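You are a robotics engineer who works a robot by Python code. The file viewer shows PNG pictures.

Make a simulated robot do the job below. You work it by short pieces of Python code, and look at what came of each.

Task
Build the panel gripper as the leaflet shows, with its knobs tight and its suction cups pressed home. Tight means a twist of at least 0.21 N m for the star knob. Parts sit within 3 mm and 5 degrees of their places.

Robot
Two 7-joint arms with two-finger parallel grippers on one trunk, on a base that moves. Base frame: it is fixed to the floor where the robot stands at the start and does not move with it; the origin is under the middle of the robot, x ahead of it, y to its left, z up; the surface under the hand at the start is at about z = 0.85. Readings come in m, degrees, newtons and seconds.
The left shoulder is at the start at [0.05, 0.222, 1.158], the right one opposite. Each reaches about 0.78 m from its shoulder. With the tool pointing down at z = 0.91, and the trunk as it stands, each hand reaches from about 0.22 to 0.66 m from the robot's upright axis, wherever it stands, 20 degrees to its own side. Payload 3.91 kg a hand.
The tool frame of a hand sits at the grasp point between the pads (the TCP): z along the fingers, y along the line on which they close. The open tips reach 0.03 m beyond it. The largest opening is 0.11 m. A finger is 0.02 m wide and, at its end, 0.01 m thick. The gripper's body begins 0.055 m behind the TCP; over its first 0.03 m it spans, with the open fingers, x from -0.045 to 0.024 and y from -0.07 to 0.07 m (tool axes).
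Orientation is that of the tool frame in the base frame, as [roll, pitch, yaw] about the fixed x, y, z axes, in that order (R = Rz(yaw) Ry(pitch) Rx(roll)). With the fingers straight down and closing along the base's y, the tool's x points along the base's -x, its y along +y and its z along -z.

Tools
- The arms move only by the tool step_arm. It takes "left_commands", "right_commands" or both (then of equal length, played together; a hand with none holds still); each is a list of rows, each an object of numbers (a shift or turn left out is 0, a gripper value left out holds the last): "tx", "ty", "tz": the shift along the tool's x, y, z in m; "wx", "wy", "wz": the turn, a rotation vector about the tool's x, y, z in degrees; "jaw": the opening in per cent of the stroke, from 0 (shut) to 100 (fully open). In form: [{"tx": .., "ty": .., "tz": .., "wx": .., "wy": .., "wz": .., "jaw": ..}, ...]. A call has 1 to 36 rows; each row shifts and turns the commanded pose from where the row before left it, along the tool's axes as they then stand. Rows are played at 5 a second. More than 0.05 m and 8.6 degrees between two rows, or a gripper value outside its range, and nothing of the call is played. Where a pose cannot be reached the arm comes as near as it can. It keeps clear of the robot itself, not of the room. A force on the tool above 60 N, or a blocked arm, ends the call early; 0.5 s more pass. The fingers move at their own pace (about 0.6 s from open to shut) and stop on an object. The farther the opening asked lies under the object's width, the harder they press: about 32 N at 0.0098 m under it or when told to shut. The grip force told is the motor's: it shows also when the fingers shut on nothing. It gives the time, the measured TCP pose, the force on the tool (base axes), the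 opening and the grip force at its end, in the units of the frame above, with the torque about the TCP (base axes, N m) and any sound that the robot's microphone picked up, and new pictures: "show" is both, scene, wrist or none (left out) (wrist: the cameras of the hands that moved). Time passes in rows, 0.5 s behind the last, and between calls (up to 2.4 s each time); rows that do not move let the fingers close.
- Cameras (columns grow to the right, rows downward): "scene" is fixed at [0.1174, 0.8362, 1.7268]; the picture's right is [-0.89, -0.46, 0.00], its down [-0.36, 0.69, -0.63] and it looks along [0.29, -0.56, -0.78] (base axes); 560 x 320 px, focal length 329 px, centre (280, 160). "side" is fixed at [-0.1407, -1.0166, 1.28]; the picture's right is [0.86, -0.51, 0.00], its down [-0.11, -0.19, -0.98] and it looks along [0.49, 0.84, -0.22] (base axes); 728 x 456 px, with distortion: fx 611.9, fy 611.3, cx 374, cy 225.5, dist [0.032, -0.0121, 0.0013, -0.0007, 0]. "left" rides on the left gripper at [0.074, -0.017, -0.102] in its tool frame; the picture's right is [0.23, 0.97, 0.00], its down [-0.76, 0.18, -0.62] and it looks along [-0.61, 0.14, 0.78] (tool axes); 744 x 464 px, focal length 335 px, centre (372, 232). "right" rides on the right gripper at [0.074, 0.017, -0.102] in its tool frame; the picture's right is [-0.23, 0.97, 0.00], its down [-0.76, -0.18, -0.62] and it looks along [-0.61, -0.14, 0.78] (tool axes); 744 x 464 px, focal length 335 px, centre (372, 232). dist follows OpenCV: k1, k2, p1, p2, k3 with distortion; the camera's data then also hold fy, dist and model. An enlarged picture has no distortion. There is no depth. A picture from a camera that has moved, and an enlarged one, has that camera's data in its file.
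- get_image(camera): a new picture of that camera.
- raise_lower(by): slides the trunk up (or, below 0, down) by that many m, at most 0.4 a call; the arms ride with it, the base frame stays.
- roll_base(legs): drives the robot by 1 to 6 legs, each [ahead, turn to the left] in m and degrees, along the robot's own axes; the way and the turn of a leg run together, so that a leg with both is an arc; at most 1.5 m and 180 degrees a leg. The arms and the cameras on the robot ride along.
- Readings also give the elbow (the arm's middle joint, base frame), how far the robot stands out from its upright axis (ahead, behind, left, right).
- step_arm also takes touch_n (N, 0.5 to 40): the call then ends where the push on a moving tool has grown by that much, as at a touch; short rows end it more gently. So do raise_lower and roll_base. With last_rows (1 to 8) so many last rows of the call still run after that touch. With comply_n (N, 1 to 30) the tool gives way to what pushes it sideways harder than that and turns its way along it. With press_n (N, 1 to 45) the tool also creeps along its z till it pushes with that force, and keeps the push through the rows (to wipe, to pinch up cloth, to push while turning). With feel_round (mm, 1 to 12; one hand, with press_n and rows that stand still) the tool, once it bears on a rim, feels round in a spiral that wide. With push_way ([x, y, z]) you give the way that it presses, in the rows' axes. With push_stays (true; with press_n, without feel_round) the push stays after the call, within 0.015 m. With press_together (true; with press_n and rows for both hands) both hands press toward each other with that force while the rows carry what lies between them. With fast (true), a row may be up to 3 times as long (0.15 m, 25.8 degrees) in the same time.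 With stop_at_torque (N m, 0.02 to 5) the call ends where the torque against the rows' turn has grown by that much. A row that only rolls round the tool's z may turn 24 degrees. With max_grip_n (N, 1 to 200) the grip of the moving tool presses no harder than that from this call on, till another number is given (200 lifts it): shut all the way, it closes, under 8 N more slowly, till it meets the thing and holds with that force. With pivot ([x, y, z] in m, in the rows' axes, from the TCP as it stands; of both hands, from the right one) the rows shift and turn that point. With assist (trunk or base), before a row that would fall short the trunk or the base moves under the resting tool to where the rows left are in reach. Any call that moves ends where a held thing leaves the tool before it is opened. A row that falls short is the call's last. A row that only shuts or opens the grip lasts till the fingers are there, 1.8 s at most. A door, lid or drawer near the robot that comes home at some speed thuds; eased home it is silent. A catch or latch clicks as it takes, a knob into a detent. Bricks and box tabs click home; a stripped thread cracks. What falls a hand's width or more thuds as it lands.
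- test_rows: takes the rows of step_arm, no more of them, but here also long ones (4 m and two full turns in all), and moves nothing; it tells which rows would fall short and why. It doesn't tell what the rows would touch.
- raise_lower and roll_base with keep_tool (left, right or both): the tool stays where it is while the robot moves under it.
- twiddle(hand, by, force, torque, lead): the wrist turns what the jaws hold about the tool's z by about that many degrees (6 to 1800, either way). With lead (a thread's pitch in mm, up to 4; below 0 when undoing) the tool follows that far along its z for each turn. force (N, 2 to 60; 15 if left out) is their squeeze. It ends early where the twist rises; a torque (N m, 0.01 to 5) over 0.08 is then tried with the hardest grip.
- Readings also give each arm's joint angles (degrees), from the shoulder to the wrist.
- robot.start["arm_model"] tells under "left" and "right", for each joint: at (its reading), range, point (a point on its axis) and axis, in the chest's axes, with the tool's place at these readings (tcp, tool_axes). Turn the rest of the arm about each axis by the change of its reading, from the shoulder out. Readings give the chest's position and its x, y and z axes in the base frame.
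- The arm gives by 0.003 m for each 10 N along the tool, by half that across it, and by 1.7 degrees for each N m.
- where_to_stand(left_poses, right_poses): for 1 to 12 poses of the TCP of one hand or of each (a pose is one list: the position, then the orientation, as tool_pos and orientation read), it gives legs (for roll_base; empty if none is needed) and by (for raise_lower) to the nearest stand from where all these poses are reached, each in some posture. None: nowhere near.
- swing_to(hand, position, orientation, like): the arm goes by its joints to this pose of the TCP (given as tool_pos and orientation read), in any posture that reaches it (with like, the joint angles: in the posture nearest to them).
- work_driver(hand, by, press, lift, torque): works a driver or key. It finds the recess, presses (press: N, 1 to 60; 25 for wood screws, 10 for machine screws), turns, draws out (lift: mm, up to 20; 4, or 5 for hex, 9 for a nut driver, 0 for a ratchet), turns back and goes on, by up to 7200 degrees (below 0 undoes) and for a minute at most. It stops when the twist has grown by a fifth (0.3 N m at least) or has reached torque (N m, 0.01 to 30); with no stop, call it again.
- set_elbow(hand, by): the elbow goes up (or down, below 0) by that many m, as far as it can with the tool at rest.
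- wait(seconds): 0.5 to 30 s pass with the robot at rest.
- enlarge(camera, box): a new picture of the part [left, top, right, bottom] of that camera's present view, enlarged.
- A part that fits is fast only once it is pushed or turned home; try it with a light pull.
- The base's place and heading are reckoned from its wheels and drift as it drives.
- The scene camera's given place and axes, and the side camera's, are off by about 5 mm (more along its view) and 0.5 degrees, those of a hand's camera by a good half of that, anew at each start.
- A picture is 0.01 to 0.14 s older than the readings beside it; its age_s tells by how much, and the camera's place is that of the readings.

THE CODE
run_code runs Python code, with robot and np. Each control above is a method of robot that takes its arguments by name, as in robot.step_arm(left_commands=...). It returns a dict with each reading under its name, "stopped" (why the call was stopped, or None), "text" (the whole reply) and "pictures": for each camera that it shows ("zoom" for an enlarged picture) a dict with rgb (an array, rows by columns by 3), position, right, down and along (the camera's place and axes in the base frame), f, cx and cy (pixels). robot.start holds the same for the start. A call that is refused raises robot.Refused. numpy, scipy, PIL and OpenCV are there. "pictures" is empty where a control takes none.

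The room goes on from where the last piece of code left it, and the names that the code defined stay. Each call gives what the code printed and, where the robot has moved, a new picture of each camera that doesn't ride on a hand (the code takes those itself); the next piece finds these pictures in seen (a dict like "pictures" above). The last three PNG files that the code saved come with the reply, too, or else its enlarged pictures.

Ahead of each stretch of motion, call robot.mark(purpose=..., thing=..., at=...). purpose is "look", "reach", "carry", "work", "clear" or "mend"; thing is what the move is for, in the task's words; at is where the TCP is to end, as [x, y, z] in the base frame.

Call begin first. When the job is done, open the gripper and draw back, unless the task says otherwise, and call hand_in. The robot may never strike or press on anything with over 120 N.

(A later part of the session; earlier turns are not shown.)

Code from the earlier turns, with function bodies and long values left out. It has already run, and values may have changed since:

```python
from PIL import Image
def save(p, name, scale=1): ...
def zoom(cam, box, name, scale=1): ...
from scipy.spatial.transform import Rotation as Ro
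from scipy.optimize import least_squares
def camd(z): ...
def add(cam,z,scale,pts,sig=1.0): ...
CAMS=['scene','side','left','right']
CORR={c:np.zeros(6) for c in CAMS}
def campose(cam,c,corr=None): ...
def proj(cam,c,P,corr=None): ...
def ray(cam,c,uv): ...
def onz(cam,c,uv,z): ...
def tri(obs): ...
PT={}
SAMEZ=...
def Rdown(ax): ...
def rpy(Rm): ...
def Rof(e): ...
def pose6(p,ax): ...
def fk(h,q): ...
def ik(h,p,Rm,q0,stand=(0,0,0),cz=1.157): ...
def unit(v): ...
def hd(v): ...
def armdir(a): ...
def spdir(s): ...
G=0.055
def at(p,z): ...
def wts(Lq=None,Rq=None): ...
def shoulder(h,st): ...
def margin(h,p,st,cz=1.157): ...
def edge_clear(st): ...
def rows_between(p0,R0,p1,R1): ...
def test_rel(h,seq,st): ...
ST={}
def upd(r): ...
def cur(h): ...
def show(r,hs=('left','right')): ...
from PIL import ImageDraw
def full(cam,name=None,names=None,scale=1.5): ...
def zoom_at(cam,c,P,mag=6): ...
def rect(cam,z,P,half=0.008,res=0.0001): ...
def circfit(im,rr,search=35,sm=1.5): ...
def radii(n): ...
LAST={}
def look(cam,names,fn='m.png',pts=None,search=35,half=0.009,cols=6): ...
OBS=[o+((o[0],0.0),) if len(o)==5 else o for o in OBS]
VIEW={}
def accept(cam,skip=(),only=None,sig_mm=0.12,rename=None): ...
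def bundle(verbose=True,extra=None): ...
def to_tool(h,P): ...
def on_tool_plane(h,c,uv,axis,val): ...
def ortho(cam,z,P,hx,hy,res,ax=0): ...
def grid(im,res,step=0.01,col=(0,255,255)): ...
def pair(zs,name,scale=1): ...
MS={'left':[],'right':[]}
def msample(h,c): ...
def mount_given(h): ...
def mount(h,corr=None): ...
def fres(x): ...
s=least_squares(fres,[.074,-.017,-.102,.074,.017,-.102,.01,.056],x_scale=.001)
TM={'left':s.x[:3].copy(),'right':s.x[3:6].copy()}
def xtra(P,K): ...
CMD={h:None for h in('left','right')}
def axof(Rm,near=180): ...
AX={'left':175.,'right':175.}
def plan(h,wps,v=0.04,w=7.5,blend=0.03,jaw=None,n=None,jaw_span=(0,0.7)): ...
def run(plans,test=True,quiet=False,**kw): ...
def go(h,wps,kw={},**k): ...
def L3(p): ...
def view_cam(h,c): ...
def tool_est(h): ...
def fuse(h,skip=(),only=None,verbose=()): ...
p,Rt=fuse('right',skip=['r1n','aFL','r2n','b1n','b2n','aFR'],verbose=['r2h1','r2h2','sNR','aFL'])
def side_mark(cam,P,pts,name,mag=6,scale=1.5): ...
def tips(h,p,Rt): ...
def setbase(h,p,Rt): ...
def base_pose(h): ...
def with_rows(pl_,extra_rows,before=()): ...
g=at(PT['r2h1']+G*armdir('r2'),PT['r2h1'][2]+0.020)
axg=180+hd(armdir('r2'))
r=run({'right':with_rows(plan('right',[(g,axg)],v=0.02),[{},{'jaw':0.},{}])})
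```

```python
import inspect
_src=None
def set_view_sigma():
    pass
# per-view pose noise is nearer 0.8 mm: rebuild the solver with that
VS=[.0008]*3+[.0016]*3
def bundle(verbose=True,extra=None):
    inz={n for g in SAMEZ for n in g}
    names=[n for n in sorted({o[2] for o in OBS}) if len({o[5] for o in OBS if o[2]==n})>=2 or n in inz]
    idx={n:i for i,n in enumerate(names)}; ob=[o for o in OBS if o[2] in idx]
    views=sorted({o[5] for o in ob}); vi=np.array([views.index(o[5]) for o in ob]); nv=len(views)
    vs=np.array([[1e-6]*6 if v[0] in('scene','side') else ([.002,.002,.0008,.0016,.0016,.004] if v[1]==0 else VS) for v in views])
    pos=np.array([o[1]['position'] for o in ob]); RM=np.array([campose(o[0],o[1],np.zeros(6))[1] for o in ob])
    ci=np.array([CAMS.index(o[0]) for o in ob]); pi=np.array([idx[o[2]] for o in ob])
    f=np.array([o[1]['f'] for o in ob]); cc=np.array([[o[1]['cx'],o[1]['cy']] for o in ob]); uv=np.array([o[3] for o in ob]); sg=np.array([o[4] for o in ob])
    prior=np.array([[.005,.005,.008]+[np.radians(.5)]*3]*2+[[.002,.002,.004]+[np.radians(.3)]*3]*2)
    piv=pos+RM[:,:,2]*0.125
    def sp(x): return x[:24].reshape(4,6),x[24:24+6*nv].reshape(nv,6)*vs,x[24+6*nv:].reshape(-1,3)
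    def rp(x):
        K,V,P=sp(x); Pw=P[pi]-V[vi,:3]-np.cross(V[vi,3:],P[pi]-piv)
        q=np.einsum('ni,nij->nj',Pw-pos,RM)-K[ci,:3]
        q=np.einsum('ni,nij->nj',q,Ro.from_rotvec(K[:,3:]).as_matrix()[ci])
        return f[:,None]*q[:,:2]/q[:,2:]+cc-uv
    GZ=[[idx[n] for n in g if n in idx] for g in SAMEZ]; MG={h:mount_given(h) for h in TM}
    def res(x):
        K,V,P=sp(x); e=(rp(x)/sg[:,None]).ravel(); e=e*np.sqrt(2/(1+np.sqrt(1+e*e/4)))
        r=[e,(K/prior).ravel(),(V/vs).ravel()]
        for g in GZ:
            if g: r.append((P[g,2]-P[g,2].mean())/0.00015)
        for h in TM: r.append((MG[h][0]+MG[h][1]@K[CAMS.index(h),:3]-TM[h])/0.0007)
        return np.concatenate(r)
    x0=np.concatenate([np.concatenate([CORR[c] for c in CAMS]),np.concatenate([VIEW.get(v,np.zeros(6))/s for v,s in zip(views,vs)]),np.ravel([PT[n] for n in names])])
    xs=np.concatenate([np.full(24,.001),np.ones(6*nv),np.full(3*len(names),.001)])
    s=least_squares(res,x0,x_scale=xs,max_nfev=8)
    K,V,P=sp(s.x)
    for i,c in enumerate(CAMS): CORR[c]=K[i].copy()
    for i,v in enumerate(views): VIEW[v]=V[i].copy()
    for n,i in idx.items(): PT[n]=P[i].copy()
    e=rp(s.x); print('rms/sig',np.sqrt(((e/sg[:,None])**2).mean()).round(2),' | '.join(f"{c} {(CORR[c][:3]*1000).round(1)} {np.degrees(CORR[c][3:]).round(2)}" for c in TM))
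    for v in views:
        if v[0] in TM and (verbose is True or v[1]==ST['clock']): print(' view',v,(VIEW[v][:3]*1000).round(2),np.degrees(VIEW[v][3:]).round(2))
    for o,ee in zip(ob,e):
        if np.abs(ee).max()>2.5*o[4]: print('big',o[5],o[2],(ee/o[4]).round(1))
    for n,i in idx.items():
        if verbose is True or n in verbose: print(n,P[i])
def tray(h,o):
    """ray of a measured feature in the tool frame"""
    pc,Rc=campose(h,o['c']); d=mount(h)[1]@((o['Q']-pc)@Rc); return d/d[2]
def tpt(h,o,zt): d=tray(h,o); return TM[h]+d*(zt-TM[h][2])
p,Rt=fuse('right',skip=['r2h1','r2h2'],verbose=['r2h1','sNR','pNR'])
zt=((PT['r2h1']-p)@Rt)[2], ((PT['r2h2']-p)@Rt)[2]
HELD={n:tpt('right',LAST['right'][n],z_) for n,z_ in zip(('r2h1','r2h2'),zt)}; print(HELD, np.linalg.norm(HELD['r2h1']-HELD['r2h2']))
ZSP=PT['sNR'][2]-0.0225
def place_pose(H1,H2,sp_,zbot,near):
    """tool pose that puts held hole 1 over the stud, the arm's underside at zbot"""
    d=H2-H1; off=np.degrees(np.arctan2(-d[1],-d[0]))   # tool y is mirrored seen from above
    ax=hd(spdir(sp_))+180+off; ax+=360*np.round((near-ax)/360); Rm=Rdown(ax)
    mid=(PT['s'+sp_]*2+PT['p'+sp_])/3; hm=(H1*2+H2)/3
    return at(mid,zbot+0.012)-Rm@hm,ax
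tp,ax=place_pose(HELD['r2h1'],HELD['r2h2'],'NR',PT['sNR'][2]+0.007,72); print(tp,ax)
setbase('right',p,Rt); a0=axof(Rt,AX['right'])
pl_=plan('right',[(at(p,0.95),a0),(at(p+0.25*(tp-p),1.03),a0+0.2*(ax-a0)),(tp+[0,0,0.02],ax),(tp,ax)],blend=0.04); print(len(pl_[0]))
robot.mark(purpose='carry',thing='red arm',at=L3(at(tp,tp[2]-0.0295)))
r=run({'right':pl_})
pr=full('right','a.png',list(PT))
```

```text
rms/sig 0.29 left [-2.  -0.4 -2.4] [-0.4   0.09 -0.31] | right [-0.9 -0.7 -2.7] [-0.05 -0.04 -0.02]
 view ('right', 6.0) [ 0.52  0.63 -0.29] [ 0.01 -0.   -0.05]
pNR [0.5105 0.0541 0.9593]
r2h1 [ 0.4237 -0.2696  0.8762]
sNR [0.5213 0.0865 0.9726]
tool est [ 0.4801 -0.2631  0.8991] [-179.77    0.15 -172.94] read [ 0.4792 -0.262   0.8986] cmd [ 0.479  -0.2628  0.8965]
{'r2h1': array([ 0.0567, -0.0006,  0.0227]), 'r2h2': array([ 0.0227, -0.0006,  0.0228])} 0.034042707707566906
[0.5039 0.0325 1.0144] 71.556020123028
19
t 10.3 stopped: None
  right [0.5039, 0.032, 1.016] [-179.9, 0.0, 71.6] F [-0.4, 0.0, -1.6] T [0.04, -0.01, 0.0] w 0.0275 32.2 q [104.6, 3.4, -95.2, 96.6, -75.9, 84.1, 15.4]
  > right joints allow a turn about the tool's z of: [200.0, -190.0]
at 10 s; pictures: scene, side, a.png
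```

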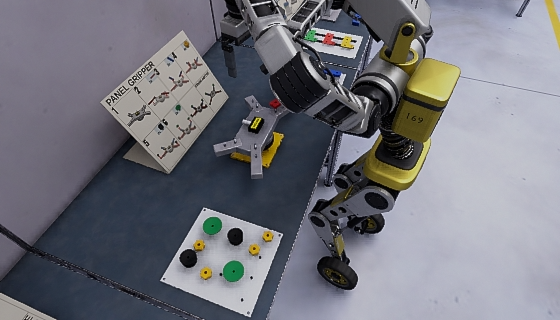

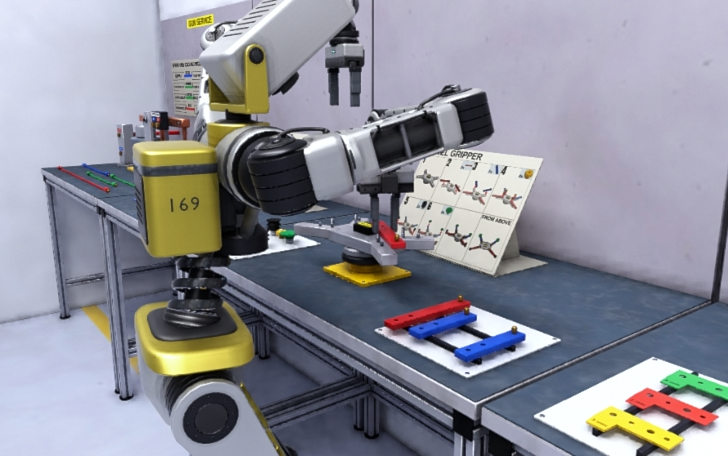

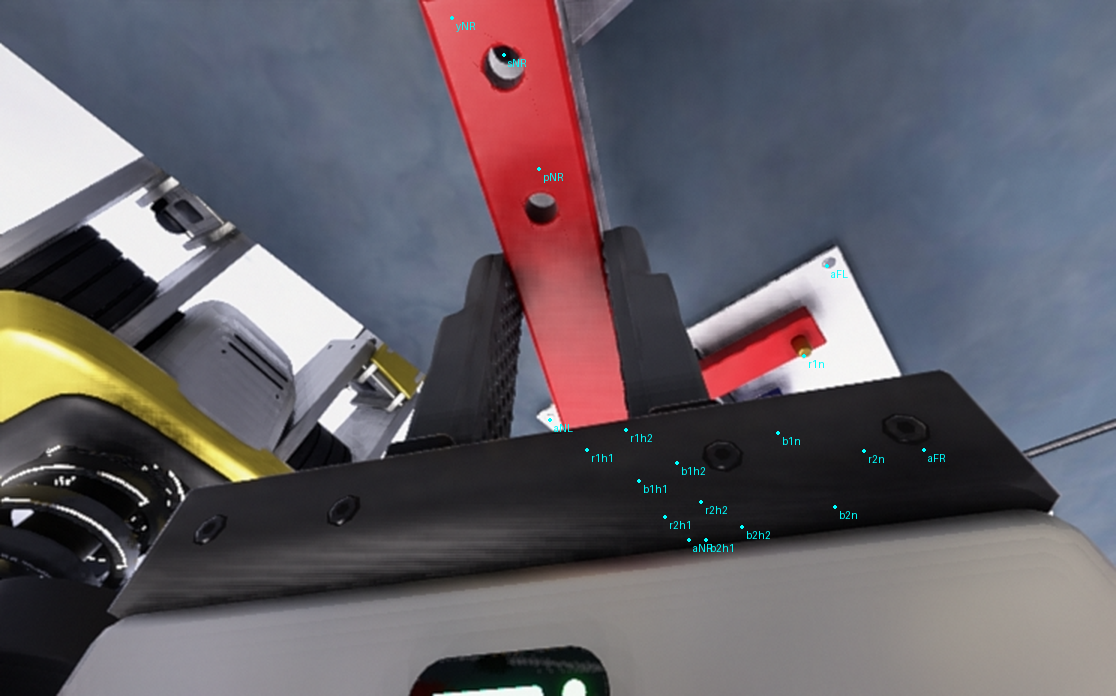

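```python
def tool_cam(h):
    c=camd(robot.get_image(camera=h)['pictures'][h]); p,Rc=campose(h,c); Rt=Rc@mount(h)[1].T; return p-Rt@TM[h],Rt
p,Rt=tool_cam('right'); print(p,rpy(Rt))
pts={n:p+Rt@v for n,v in HELD.items()}; pts.update({n:PT[n] for n in('sNR','aFL','r1n')})
o=look('right',list(pts),'b.png',pts=pts)
print({n:tpt('right',o[n],HELD[n][2]) for n in HELD})
im=rect('right',o['sNR']['z'],PT['sNR'],0.009,0.00003); grid(im,0.00003,0.001).save('a.png')
z=side_mark('side',PT['sNR']+[0,-0.02,0],[pts['r2h1'],pts['r2h2'],PT['sNR'],PT['pNR'],PT['sFR']]+tips('right',p,Rt),'c.png')
```

```text
[0.5053 0.0321 1.0157] [-179.8938    0.0462   71.5668]
r2h1 d [ 0.55 -0.08] r 4.38 s 5.11
r2h2 d [0.55 0.1 ] r 4.28 s 4.66
sNR d [ 0.38 -0.17] r 2.17 s 3.91
aFL d [1.92 1.05] r 3.88 s 5.26
r1n d [1.82 1.4 ] r 3.72 s 4.54
{'r2h1': array([ 0.0568, -0.    ,  0.0227]), 'r2h2': array([ 0.0229, -0.0001,  0.0228])}
at 10 s; pictures: b.png, a.png, c.png
```

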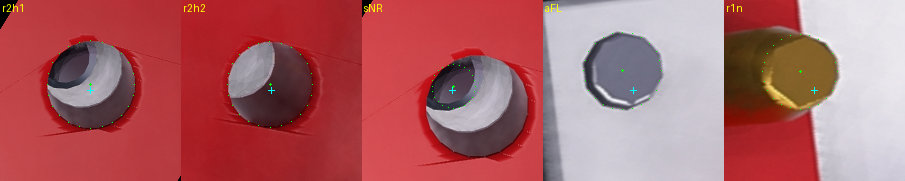

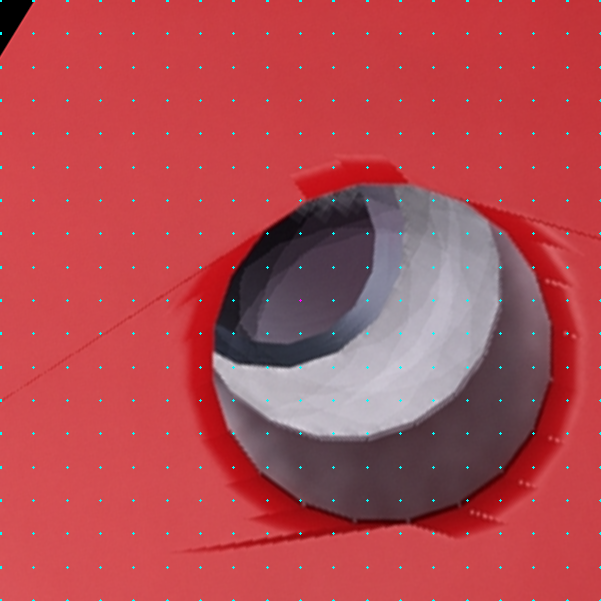

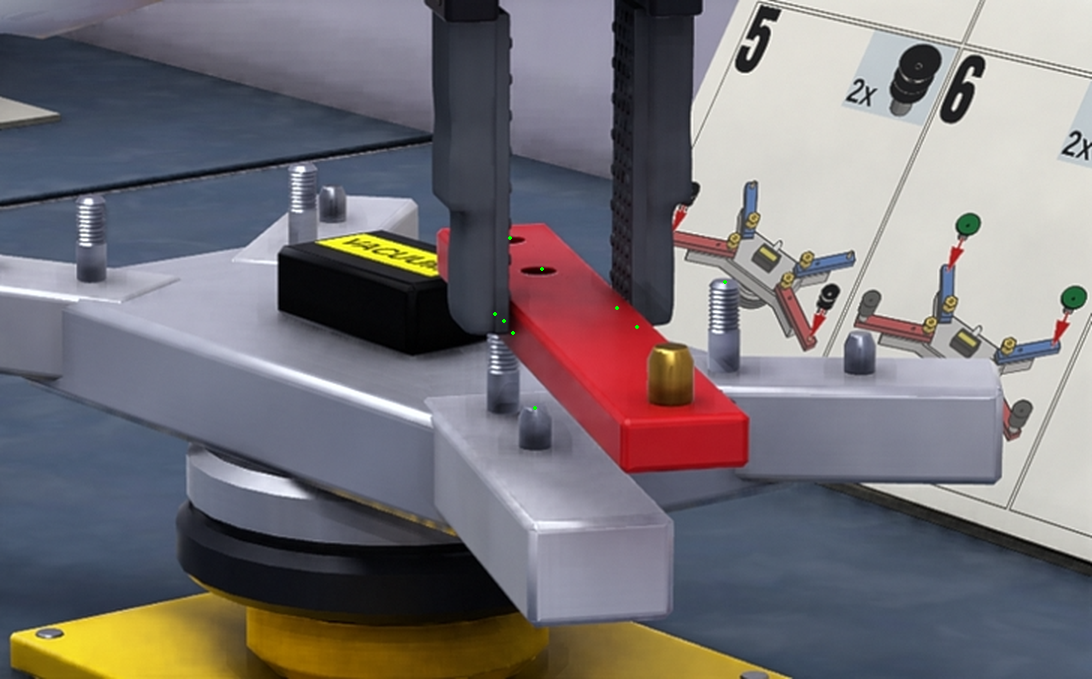

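```python
def manual(h,n,dxy):
    o=LAST[h][n]; o['Q']=o['P']+np.array([dxy[0],dxy[1],0])*1e-3
manual('right','sNR',(1.68,0.78))
HELD={n:tpt('right',LAST['right'][n],HELD[n][2]) for n in HELD}
p,Rt=fuse('right',only=['sNR','aFL','r1n'],verbose=['sNR','pNR'])
ZSP=PT['sNR'][2]-0.022
tp,ax=place_pose(HELD['r2h1'],HELD['r2h2'],'NR',ZSP,72); print(tp,ax,(tp-p)*1000)
setbase('right',p,Rt)
pl_=plan('right',[(at(tp,p[2]-0.004),ax),(tp-[0,0,0.002],ax)],v=0.004,blend=0.001); print(len(pl_[0]))
r=run({'right':pl_},touch_n=6)
```

```text
rms/sig 0.28 left [-2.  -0.3 -2.3] [-0.46  0.08 -0.31] | right [-1.1 -0.3 -2.4] [-0.14 -0.05 -0.  ]
 view ('right', 10.3) [-0.3  -0.22  0.17] [-0.01  0.02 -0.  ]
pNR [0.5113 0.054  0.9592]
sNR [0.5222 0.0865 0.9726]
tool est [0.5047 0.0315 1.0158] [-179.88    0.05   71.57] read [0.5039 0.032  1.016 ] cmd [0.5039 0.0325 1.0144]
[0.5043 0.0325 0.9853] 71.64205325229466 [ -0.415    0.9714 -30.5096]
10
t 13.0 stopped: stopped in row 10 (right hand): the force on the tool changed by as much as was asked; the commanded pose now lies on the row's line, as far along as the tool got
  right [0.5038, 0.0322, 0.984] [-179.9, 0.1, 71.6] F [2.2, 2.5, -1.3] T [-0.01, -0.03, -0.06] w 0.0275 32.0 q [101.7, 2.8, -98.0, 97.2, -79.1, 81.4, 16.4]
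  > right joints allow a turn about the tool's z of: [160.0, -190.0]
  > stopped in row 10 (right hand): the force on the tool changed by as much as was asked; the commanded pose now lies on the row's line, as far along as the tool got
at 13 s; pictures: scene, side
```

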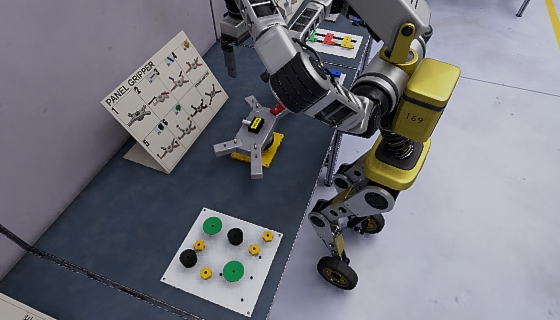

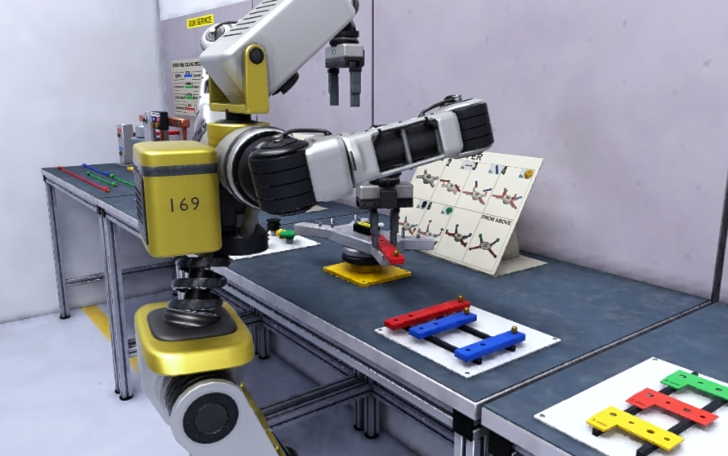

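```python
z=side_mark('side',PT['sNR']+[0,-0.03,-0.015],[],'a.png'); pr=full('right','b.png')
```

```text
at 13 s; pictures: a.png, b.png
```

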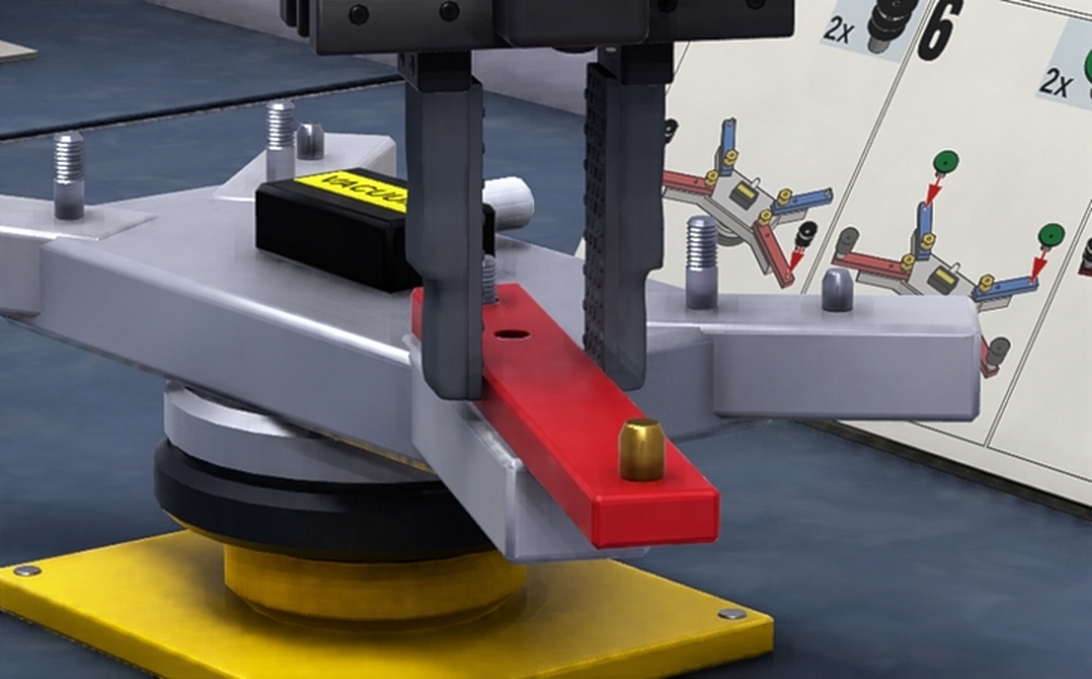

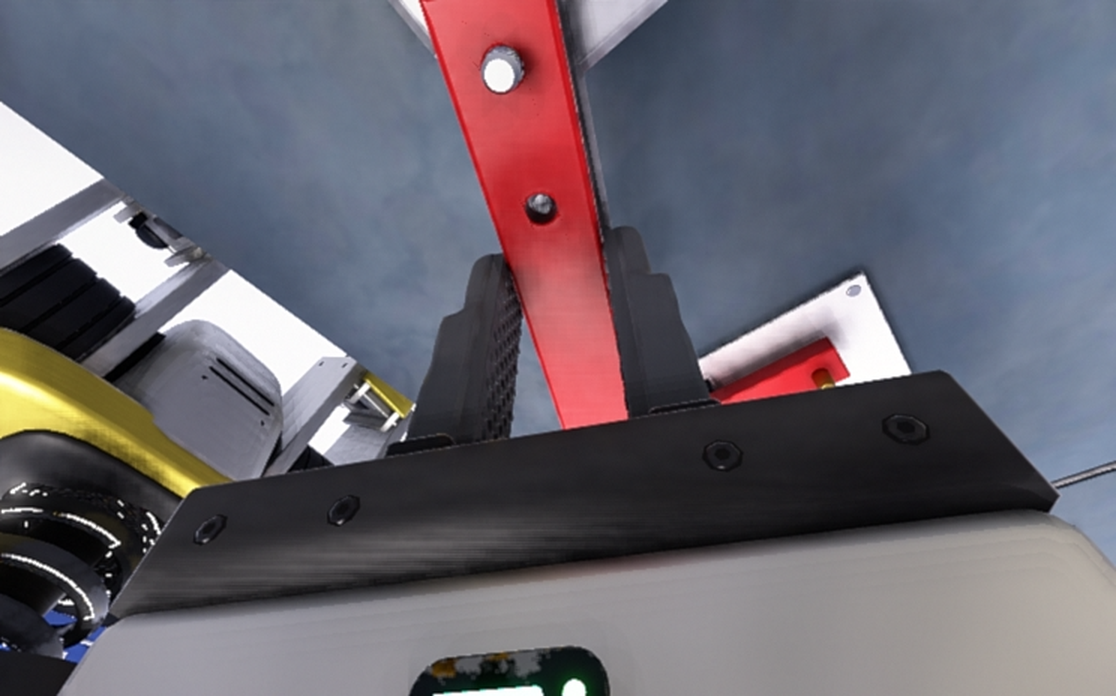

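```python
o=look('right',['sNR','aFL'],'b.png'); 
p,Rt=fuse('right',verbose=['sNR','pNR']); print('arm top z',(p+Rt@HELD['r2h1'])[2])
g=at(PT['r1h1']+G*armdir('r1'),0.94); axg=180+hd(armdir('r1'))
pl_=plan('left',[(at(g,1.08),axg),(g,axg)],jaw=0.044,blend=0.05); print(len(pl_[0]))
print(robot.test_rows(left_commands=pl_[0])['text'])
STAND=(0.1492,-0.0073,-4.9)
qg,e=ik('left',at(g,1.06),Rdown(axg),np.array([80,-10,-80,80,75,-100,95]),STAND); print(qg,e)
q0=np.array(ST['left_joint angles']); Rb=Ro.from_euler('z',STAND[2],degrees=True).as_matrix()
for t in np.linspace(0,1,9):
    a,b,pts=fk('left',q0+(qg-q0)*t); print(round(t,2),Rb@a+[STAND[0],STAND[1],1.158],(Rb@b)[:,2],Rb@pts[3]+[STAND[0],STAND[1],1.158])
```

```text
sNR d [-0.23  0.92] r 2.98 s 5.76
aFL d [-0.1   0.85] r 3.9 s 5.03
rms/sig 0.28 left [-2.  -0.3 -2.3] [-0.46  0.1  -0.32] | right [-0.9 -0.3 -2.2] [-0.13 -0.04 -0.01]
 view ('right', 13.0) [ 0.15 -0.49 -0.04] [-0.    0.   -0.01]
pNR [0.5114 0.0542 0.9591]
sNR [0.5222 0.0867 0.9724]
tool est [0.5042 0.0328 0.9849] [-179.92    0.18   71.54] read [0.5038 0.0322 0.984 ] cmd None
arm top z 0.962026725890924
16
left hand would fall short: row 4, 5, 6, 7, 8, 9, 10, 11, 12, 13, 14, 15, 16 (row 4: the arm would meet the other arm; short by 0.011 m and 0.0 degrees; the last pose is in reach with the trunk moved by -0.35 m; with assist the robot looks for a place from which the rows are in reach)
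[  87.3265  -10.0687  -69.8307   87.7606   86.3459 -110.4902  108.5503] 7.282472033813802e-05
0.0 [0.5196 0.2358 1.2678] [ 0.0011  0.0003 -1.    ] [0.3022 0.4037 1.3685]
0.12 [0.5172 0.3422 1.2426] [ 0.0667 -0.1964 -0.9783] [0.2609 0.4679 1.3013]
0.25 [0.5195 0.3953 1.1735] [ 0.0754 -0.4017 -0.9127] [0.2519 0.5013 1.2117]
0.38 [0.5421 0.3784 1.0933] [ 0.0104 -0.5767 -0.8169] [0.2806 0.4993 1.1224]
0.5 [0.5758 0.297  1.037 ] [-0.1259 -0.6686 -0.7329] [0.34   0.4623 1.0563]
0.62 [0.5965 0.1744 1.0207] [-0.2857 -0.6362 -0.7167] [0.4124 0.3955 1.0287]
0.75 [0.5831 0.0419 1.0352] [-0.3748 -0.4766 -0.7952] [0.4753 0.3078 1.0432]
0.88 [ 0.5337 -0.0727  1.0558] [-0.2925 -0.2363 -0.9266] [0.5085 0.2104 1.0904]
1.0 [ 0.4659 -0.1539  1.061 ] [-0. -0. -1.] [0.5007 0.1148 1.1514]
at 13 s; pictures: scene, side, b.png
```

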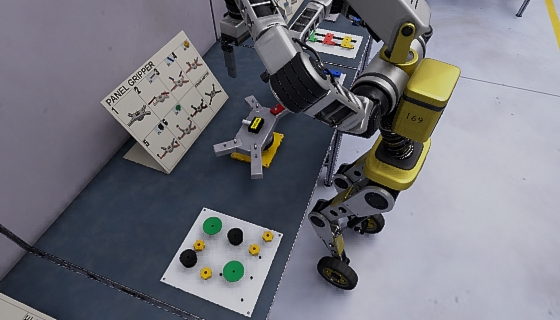

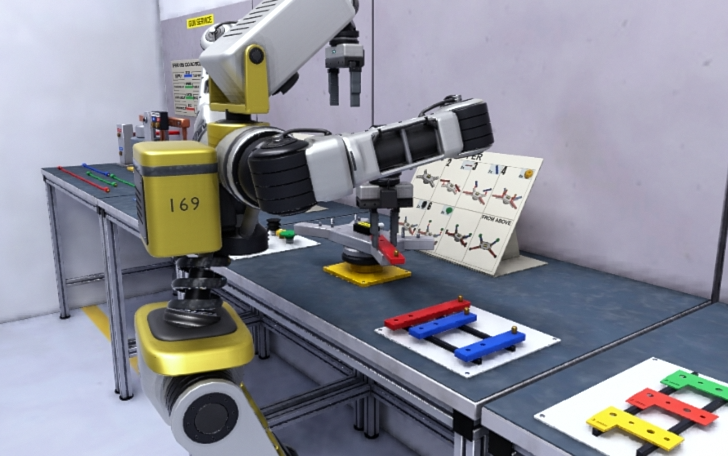

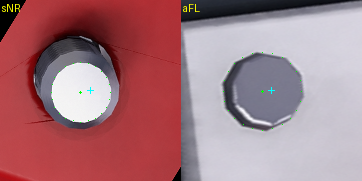

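```python
setbase('right',p,Rt); a0=axof(Rt,AX['right'])
W=np.array([0.49,-0.44,1.04])
robot.mark(purpose='clear',thing='red arm',at=L3(W))
pl_=plan('right',[(p+[0,0,0.06],a0),(W,187)],blend=0.035,v=0.045)
r=run({'right':with_rows(pl_,[],before=[{'jaw':40.}])})
g=at(PT['r1h1']+G*armdir('r1'),0.94); axg=180+hd(armdir('r1'))
pl_=plan('left',[(at(g,1.08),axg),(g,axg)],jaw=0.044,blend=0.05); print(len(pl_[0]))
print(robot.test_rows(left_commands=pl_[0])['text'])
pr=full('right','a.png',list(PT))
```

```text
t 17.7 stopped: None
  right [0.4882, -0.4414, 1.0372] [179.8, 0.2, -172.9] F [0.3, -0.7, -0.3] T [-0.02, 0.02, -0.02] w 0.0445 0.0 q [97.1, 81.5, -84.6, 107.7, -85.0, 101.4, -165.2]
  > right joints allow a turn about the tool's z of: [330.0, 0.0]
16
left hand would fall short: row 6, 7, 8, 9, 10, 11, 12 (row 6: joint 2 at its end (1 is at the shoulder); short by 0.012 m and 0.0 degrees; another posture of the arm reaches the last pose; with assist the robot looks for a place from which the rows are in reach)
at 18 s; pictures: scene, side, a.png
```

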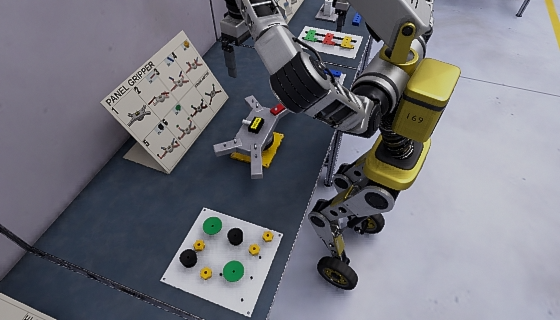

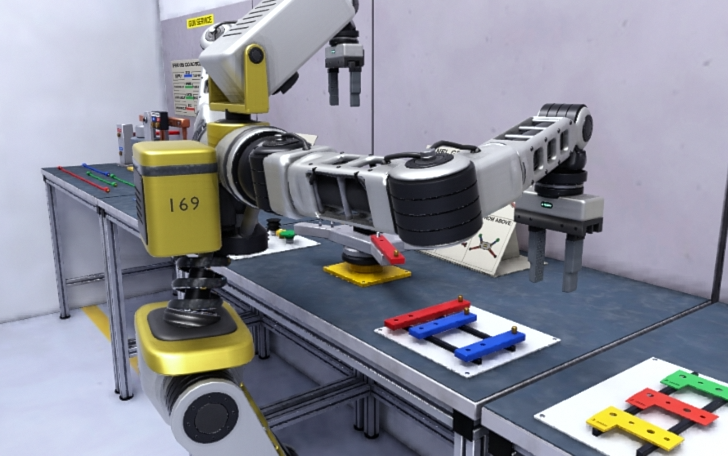

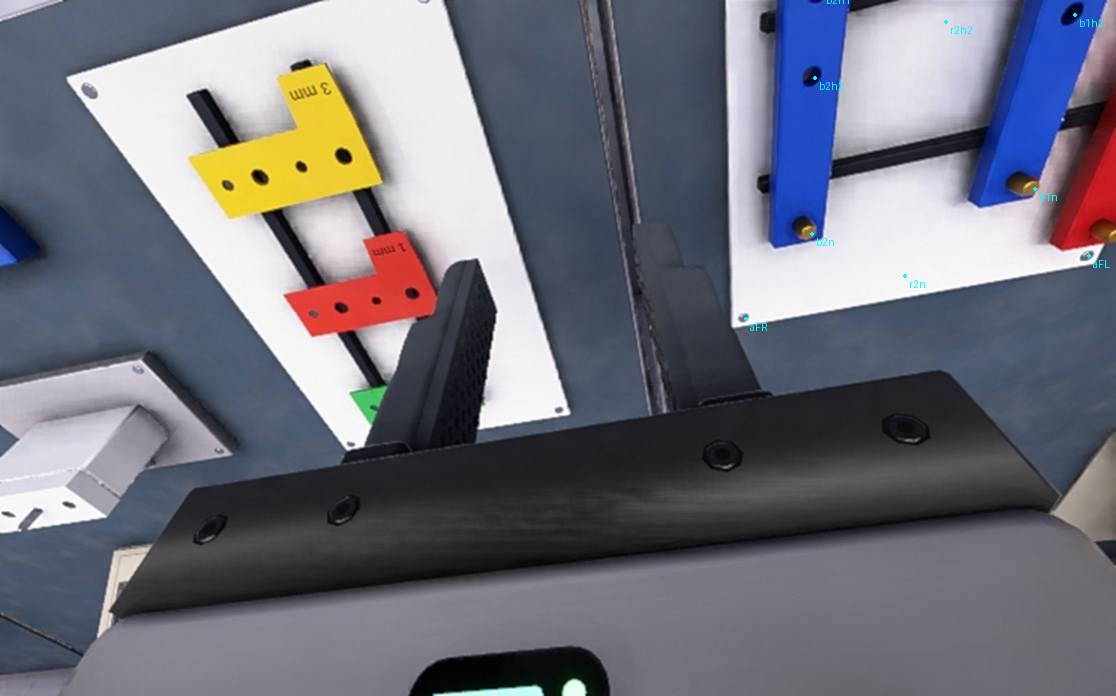

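```python
for mid in [(0.52,0.22,1.10),(0.55,0.2,1.08),(0.57,0.22,1.12),(0.56,0.12,1.10),(0.6,0.15,1.15),(0.5,0.15,1.08)]:
    pl_=plan('left',[(np.array(mid),180),(at(g,1.04),axg),(g,axg)],jaw=0.044,blend=0.06)
    print(mid,len(pl_[0]),robot.test_rows(left_commands=pl_[0])['text'])
for tgt in [(0.5,0.05,1.16),(0.52,0.0,1.14),(0.54,0.12,1.15),(0.48,-0.1,1.12)]:
    qg,e=ik('left',tgt,Rdown(185),np.array([95,10,-60,85,85,-112,85]),STAND); low=[]
    for t in np.linspace(0,1,21):
        a,b,pts=fk('left',q0+(qg-q0)*t); low.append((min((a+b@np.array([0,s*.07,.03]))[2] for s in(-1,1))+1.158,np.degrees(np.arccos(-b[2,2]))))
    print(tgt,qg.round(0),round(e,1),np.min(low,0),np.max(low,0))
```

```text
(0.52, 0.22, 1.1) 18 left hand would fall short: row 10, 11, 12, 13, 14, 15, 16, 17 (row 10: joint 1, 2 at its end (1 is at the shoulder); short by 0.023 m and 0.0 degrees; another posture of the arm reaches the last pose; with assist the robot looks for a place from which the rows are in reach)
(0.55, 0.2, 1.08) 18 left hand would fall short: row 10, 11, 12, 13, 14, 15, 16, 17 (row 10: joint 1, 2 at its end (1 is at the shoulder); short by 0.024 m and 0.0 degrees; another posture of the arm reaches the last pose; with assist the robot looks for a place from which the rows are in reach)
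(0.57, 0.22, 1.12) 18 left hand would fall short: row 10, 11, 12, 13, 14, 15, 16, 17 (row 10: joint 1, 2 at its end (1 is at the shoulder); short by 0.035 m and 1.0 degrees; another posture of the arm reaches the last pose; with assist the robot looks for a place from which the rows are in reach)
(0.56, 0.12, 1.1) 17 left hand would fall short: row 8, 9, 10, 11, 12, 13, 14, 15, 17 (row 8: joint 1, 2 at its end (1 is at the shoulder); short by 0.006 m and 0.0 degrees; another posture of the arm reaches the last pose; with assist the robot looks for a place from which the rows are in reach)
(0.6, 0.15, 1.15) 17 left hand would fall short: row 8, 9, 10, 11, 12, 13, 14, 17 (row 8: joint 1, 2 at its end (1 is at the shoulder); short by 0.031 m and 1.0 degrees; another posture of the arm reaches the last pose; with assist the robot looks for a place from which the rows are in reach)
(0.5, 0.15, 1.08) 17 left hand would fall short: row 9, 10, 11, 12, 13, 14, 15, 16 (row 9: joint 1, 2 at its end (1 is at the shoulder); short by 0.017 m and 0.0 degrees; another posture of the arm reaches the last pose; with assist the robot looks for a place from which the rows are in reach)
code28:8: RuntimeWarning: invalid value encountered in arccos
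  a,b,pts=fk('left',q0+(qg-q0)*t); low.append((min((a+b@np.array([0,s*.07,.03]))[2] for s in(-1,1))+1.158,np.degrees(np.arccos(-b[2,2]))))
(0.5, 0.05, 1.16) [ 105.   29.  -69.  108.  113. -112.   96.] 0.0 [1.0784    nan] [1.2378    nan]
(0.52, 0.0, 1.14) [ 101.   19.  -69.  100.  105. -112.   96.] 0.0 [1.0532    nan] [1.2378    nan]
(0.54, 0.12, 1.15) [ 105.   41.  -73.  107.  110. -112.   81.] 0.0 [1.0721    nan] [1.2378    nan]
(0.48, -0.1, 1.12) [  97.   -0.  -67.   93.   98. -112.  106.] 0.0 [1.0284    nan] [1.2378    nan]
at 18 s; pictures: scene, side
```

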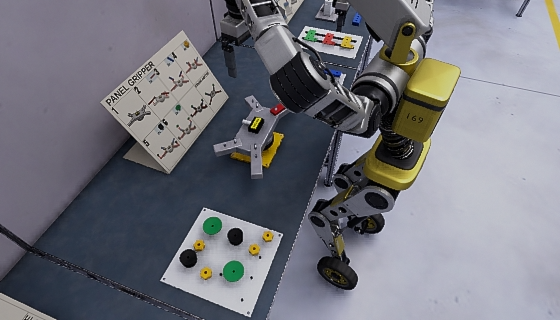

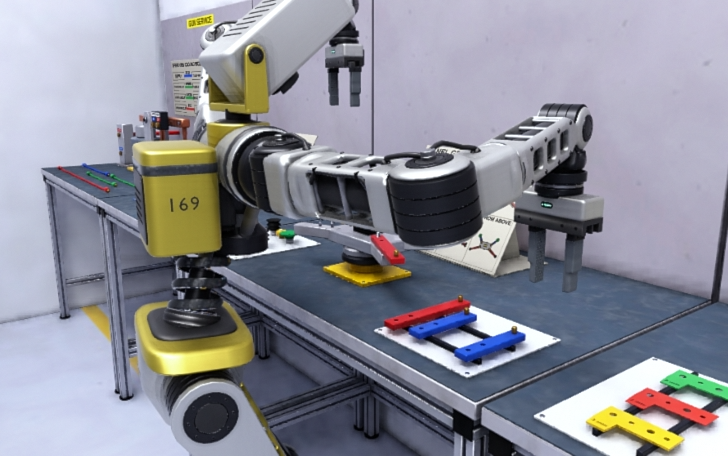

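```python
tgt=np.array([0.48,-0.06,1.15]); qg,e=ik('left',tgt,Rdown(187),np.array([100,8,-68,95,102,-110,100]),STAND); print(qg,e)
print(min(min((lambda a,b,_: [(a+b@np.array([0,s*.07,.03]))[2] for s in(-1,1)])(*fk('left',q0+(qg-q0)*t))) for t in np.linspace(0,1,21))+1.158)
robot.mark(purpose='reach',thing='red arm',at=L3(at(g,0.897)))
r=upd(robot.swing_to(hand='left',position=L3(tgt),orientation=[float(v) for v in rpy(Rdown(187))],like=[float(v) for v in qg])); show(r); AX['left']=187; CMD['left']=None
pl=full('left','a.png',list(PT))
```

```text
[ 102.1777    7.2494  -67.3064   96.9481  106.0373 -111.9297  107.1675] 3.0275848450535307e-05
1.0582830419681533
Traceback (most recent call last):
  File "code29", line 5, in <module>
    r=upd(robot.swing_to(hand='left',position=L3(tgt),orientation=[float(v) for v in rpy(Rdown(187))],like=[float(v) for v in qg])); show(r); AX['left']=187; CMD['left']=None
          ~~~~~~~~~~~~~~^^^^^^^^^^^^^^^^^^^^^^^^^^^^^^^^^^^^^^^^^^^^^^^^^^^^^^^^^^^^^^^^^^^^^^^^^^^^^^^^^^^^^^^^^^^^^^^^^^^^^^^^^^
Refused: it found no way there; nothing moved
at 18 s; pictures: scene, side
```

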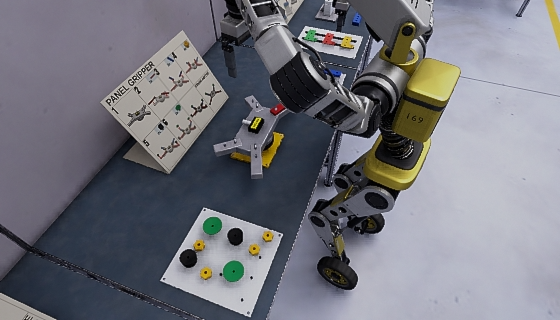

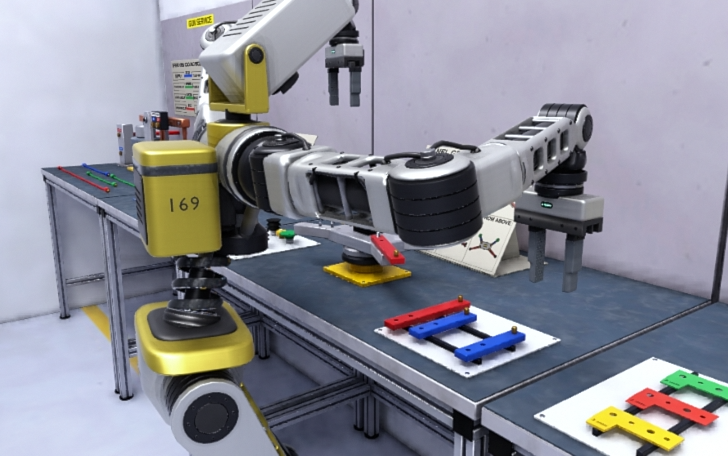

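```python
def swing_eval(q0,q1):
    A=[fk('left',q0+(q1-q0)*t) for t in np.linspace(0,1,17)]
    P=np.array([a[0] for a in A]); d=unit(P[-1]-P[0]); u=np.clip((P-P[0])@d,0,np.linalg.norm(P[-1]-P[0]))
    dev=np.linalg.norm(P-P[0]-u[:,None]*d,axis=1).max(); sink=min(P[0,2],P[-1,2])-P[:,2].min()
    low=min((a+b@np.array([0,s*.07,.03]))[2] for a,b,_ in A for s in(-1,1))+1.158
    return dev,sink,low,max(np.degrees(np.arccos(np.clip(-b[2,2],-1,1))) for a,b,_ in A)
for tgt in [(0.48,-0.06,1.15),(0.48,-0.1,1.1),(0.5,0.0,1.1),(0.5,0.1,1.1),(0.5,0.2,1.1),(0.5,0.28,1.1),(0.45,0.2,1.1),(0.45,0.1,1.1)]:
    for seed in ([90,30,-65,100,100,-110,85],[115,30,-100,100,100,-90,85],[140,40,-130,100,110,-70,85]):
        qg,e=ik('left',tgt,Rdown(185),np.array(seed),STAND); print(tgt,qg.round(0),round(e,1),np.round(swing_eval(q0,qg),3))
```

```text
(0.48, -0.06, 1.15) [ 102.    7.  -67.   97.  106. -112.  105.] 0.0 [ 0.173  0.036  1.057 43.643]
(0.48, -0.06, 1.15) [121.  11. -88.  97. 121. -94.  97.] 0.0 [ 0.149  0.     1.087 50.845]
(0.48, -0.06, 1.15) [ 138.    9. -107.   97.  137.  -80.   86.] 0.0 [ 0.133  0.     1.109 58.75 ]
(0.48, -0.1, 1.1) [  97.    1.  -71.   94.   98. -108.  106.] 0.0 [ 0.197  0.025  1.022 43.902]
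(0.48, -0.1, 1.1) [116.   4. -91.  94. 116. -89. 100.] 0.0 [ 0.164  0.     1.059 52.139]
(0.48, -0.1, 1.1) [ 132.    1. -108.   94.  132.  -75.   90.] 0.0 [ 0.142  0.     1.071 61.015]
(0.5, 0.0, 1.1) [  94.   20.  -68.  108.  101. -111.  101.] 0.0 [ 0.184  0.016  1.032 34.605]
(0.5, 0.0, 1.1) [116.  23. -93. 108. 115. -90.  94.] 0.0 [ 0.157  0.     1.059 42.759]
(0.5, 0.0, 1.1) [ 135.   19. -113.  108.  130.  -74.   84.] 0.0 [ 0.139  0.     1.071 52.069]
(0.5, 0.1, 1.1) [  93.   40.  -65.  119.  106. -112.   93.] 0.0 [ 0.173  0.007  1.046 26.085]
(0.5, 0.1, 1.1) [118.  43. -94. 119. 115. -93.  86.] 0.0 [ 0.157  0.     1.057 33.243]
(0.5, 0.1, 1.1) [ 141.   38. -120.  119.  126.  -77.   77.] 0.0 [ 0.143  0.     1.066 42.78 ]
(0.5, 0.2, 1.1) [  94.   61.  -65.  124.  108. -112.   77.] 0.0 [ 0.157  0.002  1.057 17.979]
(0.5, 0.2, 1.1) [ 120.   63.  -96.  124.  113. -100.   72.] 0.0 [ 0.159  0.     1.055 23.916]
(0.5, 0.2, 1.1) [ 148.   57. -128.  124.  121.  -86.   65.] 0.0 [ 0.155  0.     1.052 33.   ]
(0.5, 0.28, 1.1) [  98.   76.  -70.  122.  107. -112.   60.] 0.0 [ 0.136  0.001  1.063 12.695]
(0.5, 0.28, 1.1) [ 121.   76.  -96.  122.  110. -107.   58.] 0.0 [ 0.145  0.002  1.057 17.274]
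(0.5, 0.28, 1.1) [ 152.   73. -131.  122.  114.  -98.   54.] 0.0 [ 0.149  0.005  1.046 24.858]
(0.45, 0.2, 1.1) [  93.   64.  -60.  134.  115. -112.   85.] 0.0 [ 0.136  0.     1.065 16.588]
(0.45, 0.2, 1.1) [ 123.   67.  -94.  134.  118. -100.   79.] 0.0 [ 0.143  0.     1.063 22.346]
(0.45, 0.2, 1.1) [ 153.   62. -127.  134.  123.  -88.   72.] 0.0 [ 0.144  0.     1.062 30.68 ]
(0.45, 0.1, 1.1) [  93.   40.  -62.  129.  112. -111.  104.] 0.0 [ 0.156  0.     1.056 26.085]
(0.45, 0.1, 1.1) [121.  45. -93. 129. 120. -91.  94.] 0.0 [ 0.143  0.     1.069 33.019]
(0.45, 0.1, 1.1) [ 145.   40. -118.  129.  129.  -76.   83.] 0.0 [ 0.131  0.     1.071 42.276]
at 18 s; pictures: none, as the robot has not moved
```

```python
for tgt in [(0.48,-0.1,1.12),(0.5,0.0,1.12),(0.5,0.1,1.12),(0.5,0.2,1.12)]:
    qg,e=ik('left',tgt,Rdown(186),np.array([115,30,-97,100,105,-92,88]),STAND)
    try:
        r=upd(robot.swing_to(hand='left',position=list(tgt),orientation=[180.,0.,-174.],like=[float(v) for v in qg])); print(tgt,qg.round(0)); show(r); AX['left']=186; CMD['left']=None; break
    except robot.Refused as ex: print(tgt,ex)
pl=full('left','a.png',list(PT))
```

```text
(0.48, -0.1, 1.12) it found no way there; nothing moved
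(0.5, 0.0, 1.12) it found no way there; nothing moved
(0.5, 0.1, 1.12) [119.  43. -91. 117. 117. -96.  87.]
t 22.9 stopped: None
  left [0.5007, 0.0998, 1.1195] [-180.0, 0.0, -173.9] F [-0.2, -0.2, -0.7] T [-0.02, 0.0, 0.0] w 0.1101 0.0 q [116.5, 42.7, -88.7, 117.7, 116.3, -97.6, 87.9]
  right [0.4887, -0.4414, 1.0369] [179.8, 0.1, -173.0] F [0.3, -0.1, -0.3] T [0.01, -0.01, -0.02] w 0.0445 0.0 q [97.4, 81.4, -85.1, 107.6, -85.0, 101.1, -165.2]
at 23 s; pictures: scene, side, a.png
```

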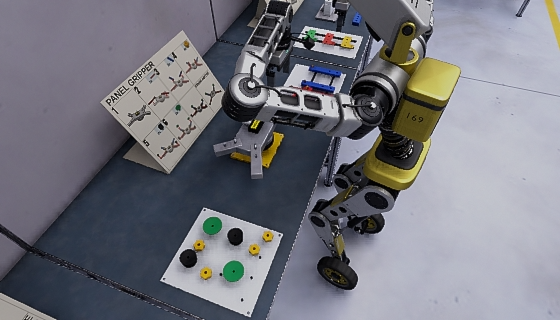

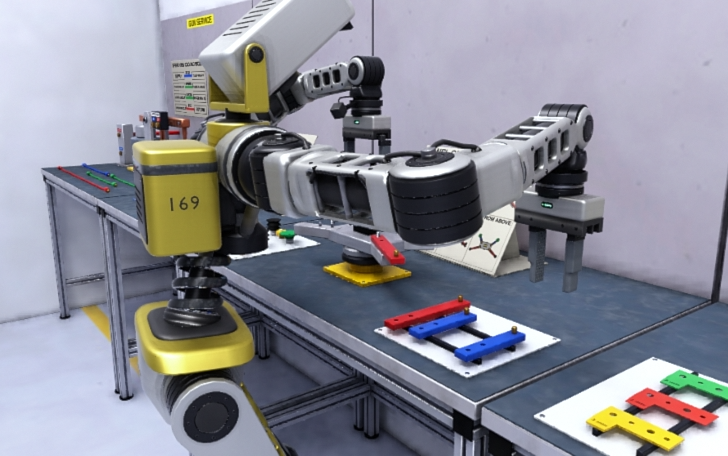

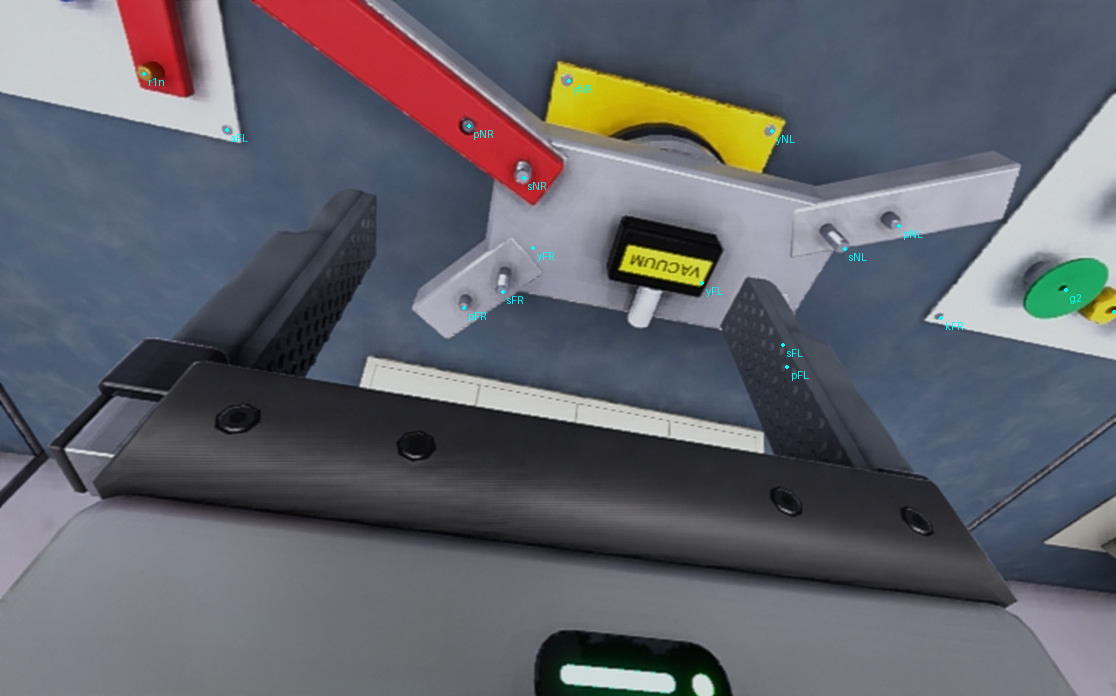

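```python
def radii(n):
    if n[0]=='s' and n[1] in 'NF': return (28,32)
    if n[0]=='p' and n[1] in 'NF': return (24,28)
    if n[0] in 'yak' and n[1] in 'NF': return (36,41)
    if n[2:3]=='h': return (41,46)
    if n[2:3]=='n': return (35,39)
    if n[0]=='k': return (41,46)
    return (26,32)
o=look('left',['sNL','pNL','sNR','sFR','pFR','yNR','yNL','r1n','aFL','kFR','g2'],'a.png')
```

```text
sNL d [ 0.05 -1.15] r 2.98 s 3.58
pNL d [ 0.3  -1.28] r 2.82 s 2.6
sNR d [-0.05 -0.35] r 2.98 s 4.3
sFR d [-0.15 -0.15] r 2.95 s 3.04
pFR d [-0.05 -0.1 ] r 2.75 s 3.05
yNR d [ 0.35 -0.6 ] r 3.6 s 5.19
yNL d [ 0.35 -0.98] r 3.55 s 5.12
r1n d [0.28 0.45] r 3.75 s 3.88
aFL d [0.28 0.38] r 3.82 s 5.39
kFR d [-0.45 -2.25] r 3.85 s 5.01
g2 d [-0.17 -2.92] r 2.88 s 5.09
at 23 s; pictures: a.png
```

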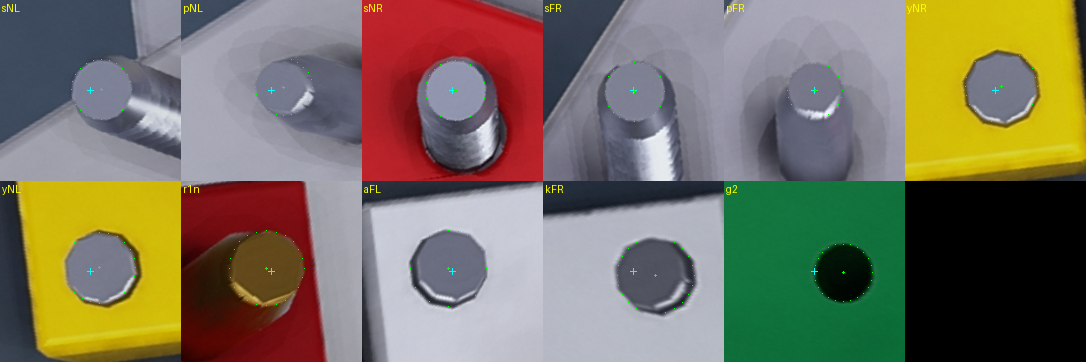

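```python
p,Rt=fuse('left',verbose=['sNL','pNL','r1h1']); setbase('left',p,Rt)
g=at(PT['r1h1']+G*armdir('r1'),0.945); axg=180+hd(armdir('r1'))
r=go('left',[(at(g+[0,-0.003,0],1.06),axg),(g,axg)],jaw=0.044,blend=0.05,jaw_span=(0,0.55))
if r:
    print(r['left_elbow'],r['chest position'])
    pl=full('left','a.png',list(PT))
    o=look('left',['r1h1','r1h2','b1h1','b1h2','b2h1','b2h2','aNL'],'b.png')
```

```text
rms/sig 0.29 left [-1.9 -0.1 -2.6] [-0.46  0.1  -0.29] | right [-0.9 -0.2 -2. ] [-0.09 -0.03 -0.03]
 view ('left', 22.9) [-0.45 -0.06  0.74] [ 0.06 -0.01 -0.03]
pNL [0.4822 0.2945 0.9589]
r1h1 [ 0.4114 -0.1605  0.8756]
sNL [0.5003 0.2657 0.9722]
tool est [0.5    0.1002 1.1198] [-179.98    0.07 -173.89] read [0.5007 0.0998 1.1195] cmd None
t 25.5 stopped: None
  left [0.4657, -0.1545, 0.9446] [-179.8, 0.3, -173.0] F [-0.2, -0.1, 0.1] T [-0.02, -0.03, 0.0] w 0.0441 0.1 q [101.1, -8.5, -103.8, 90.7, 101.0, -74.7, 108.2]
  > left joints allow a turn about the tool's z of: [280.0, -70.0]
[0.501, 0.1214, 1.2094] [0.1495, -0.0071, 1.1554]
r1h1 d [-1.75  0.27] r 4.45 s 3.79
r1h2 d [-1.57  0.35] r 4.35 s 3.93
b1h1 d [-1.75  0.07] r 4.45 s 4.02
b1h2 d [-1.57  0.05] r 4.35 s 4.06
b2h2 d [-1.72 -0.3 ] r 4.3 s 5.23
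at 25 s; pictures: scene, side, a.png, b.png
```

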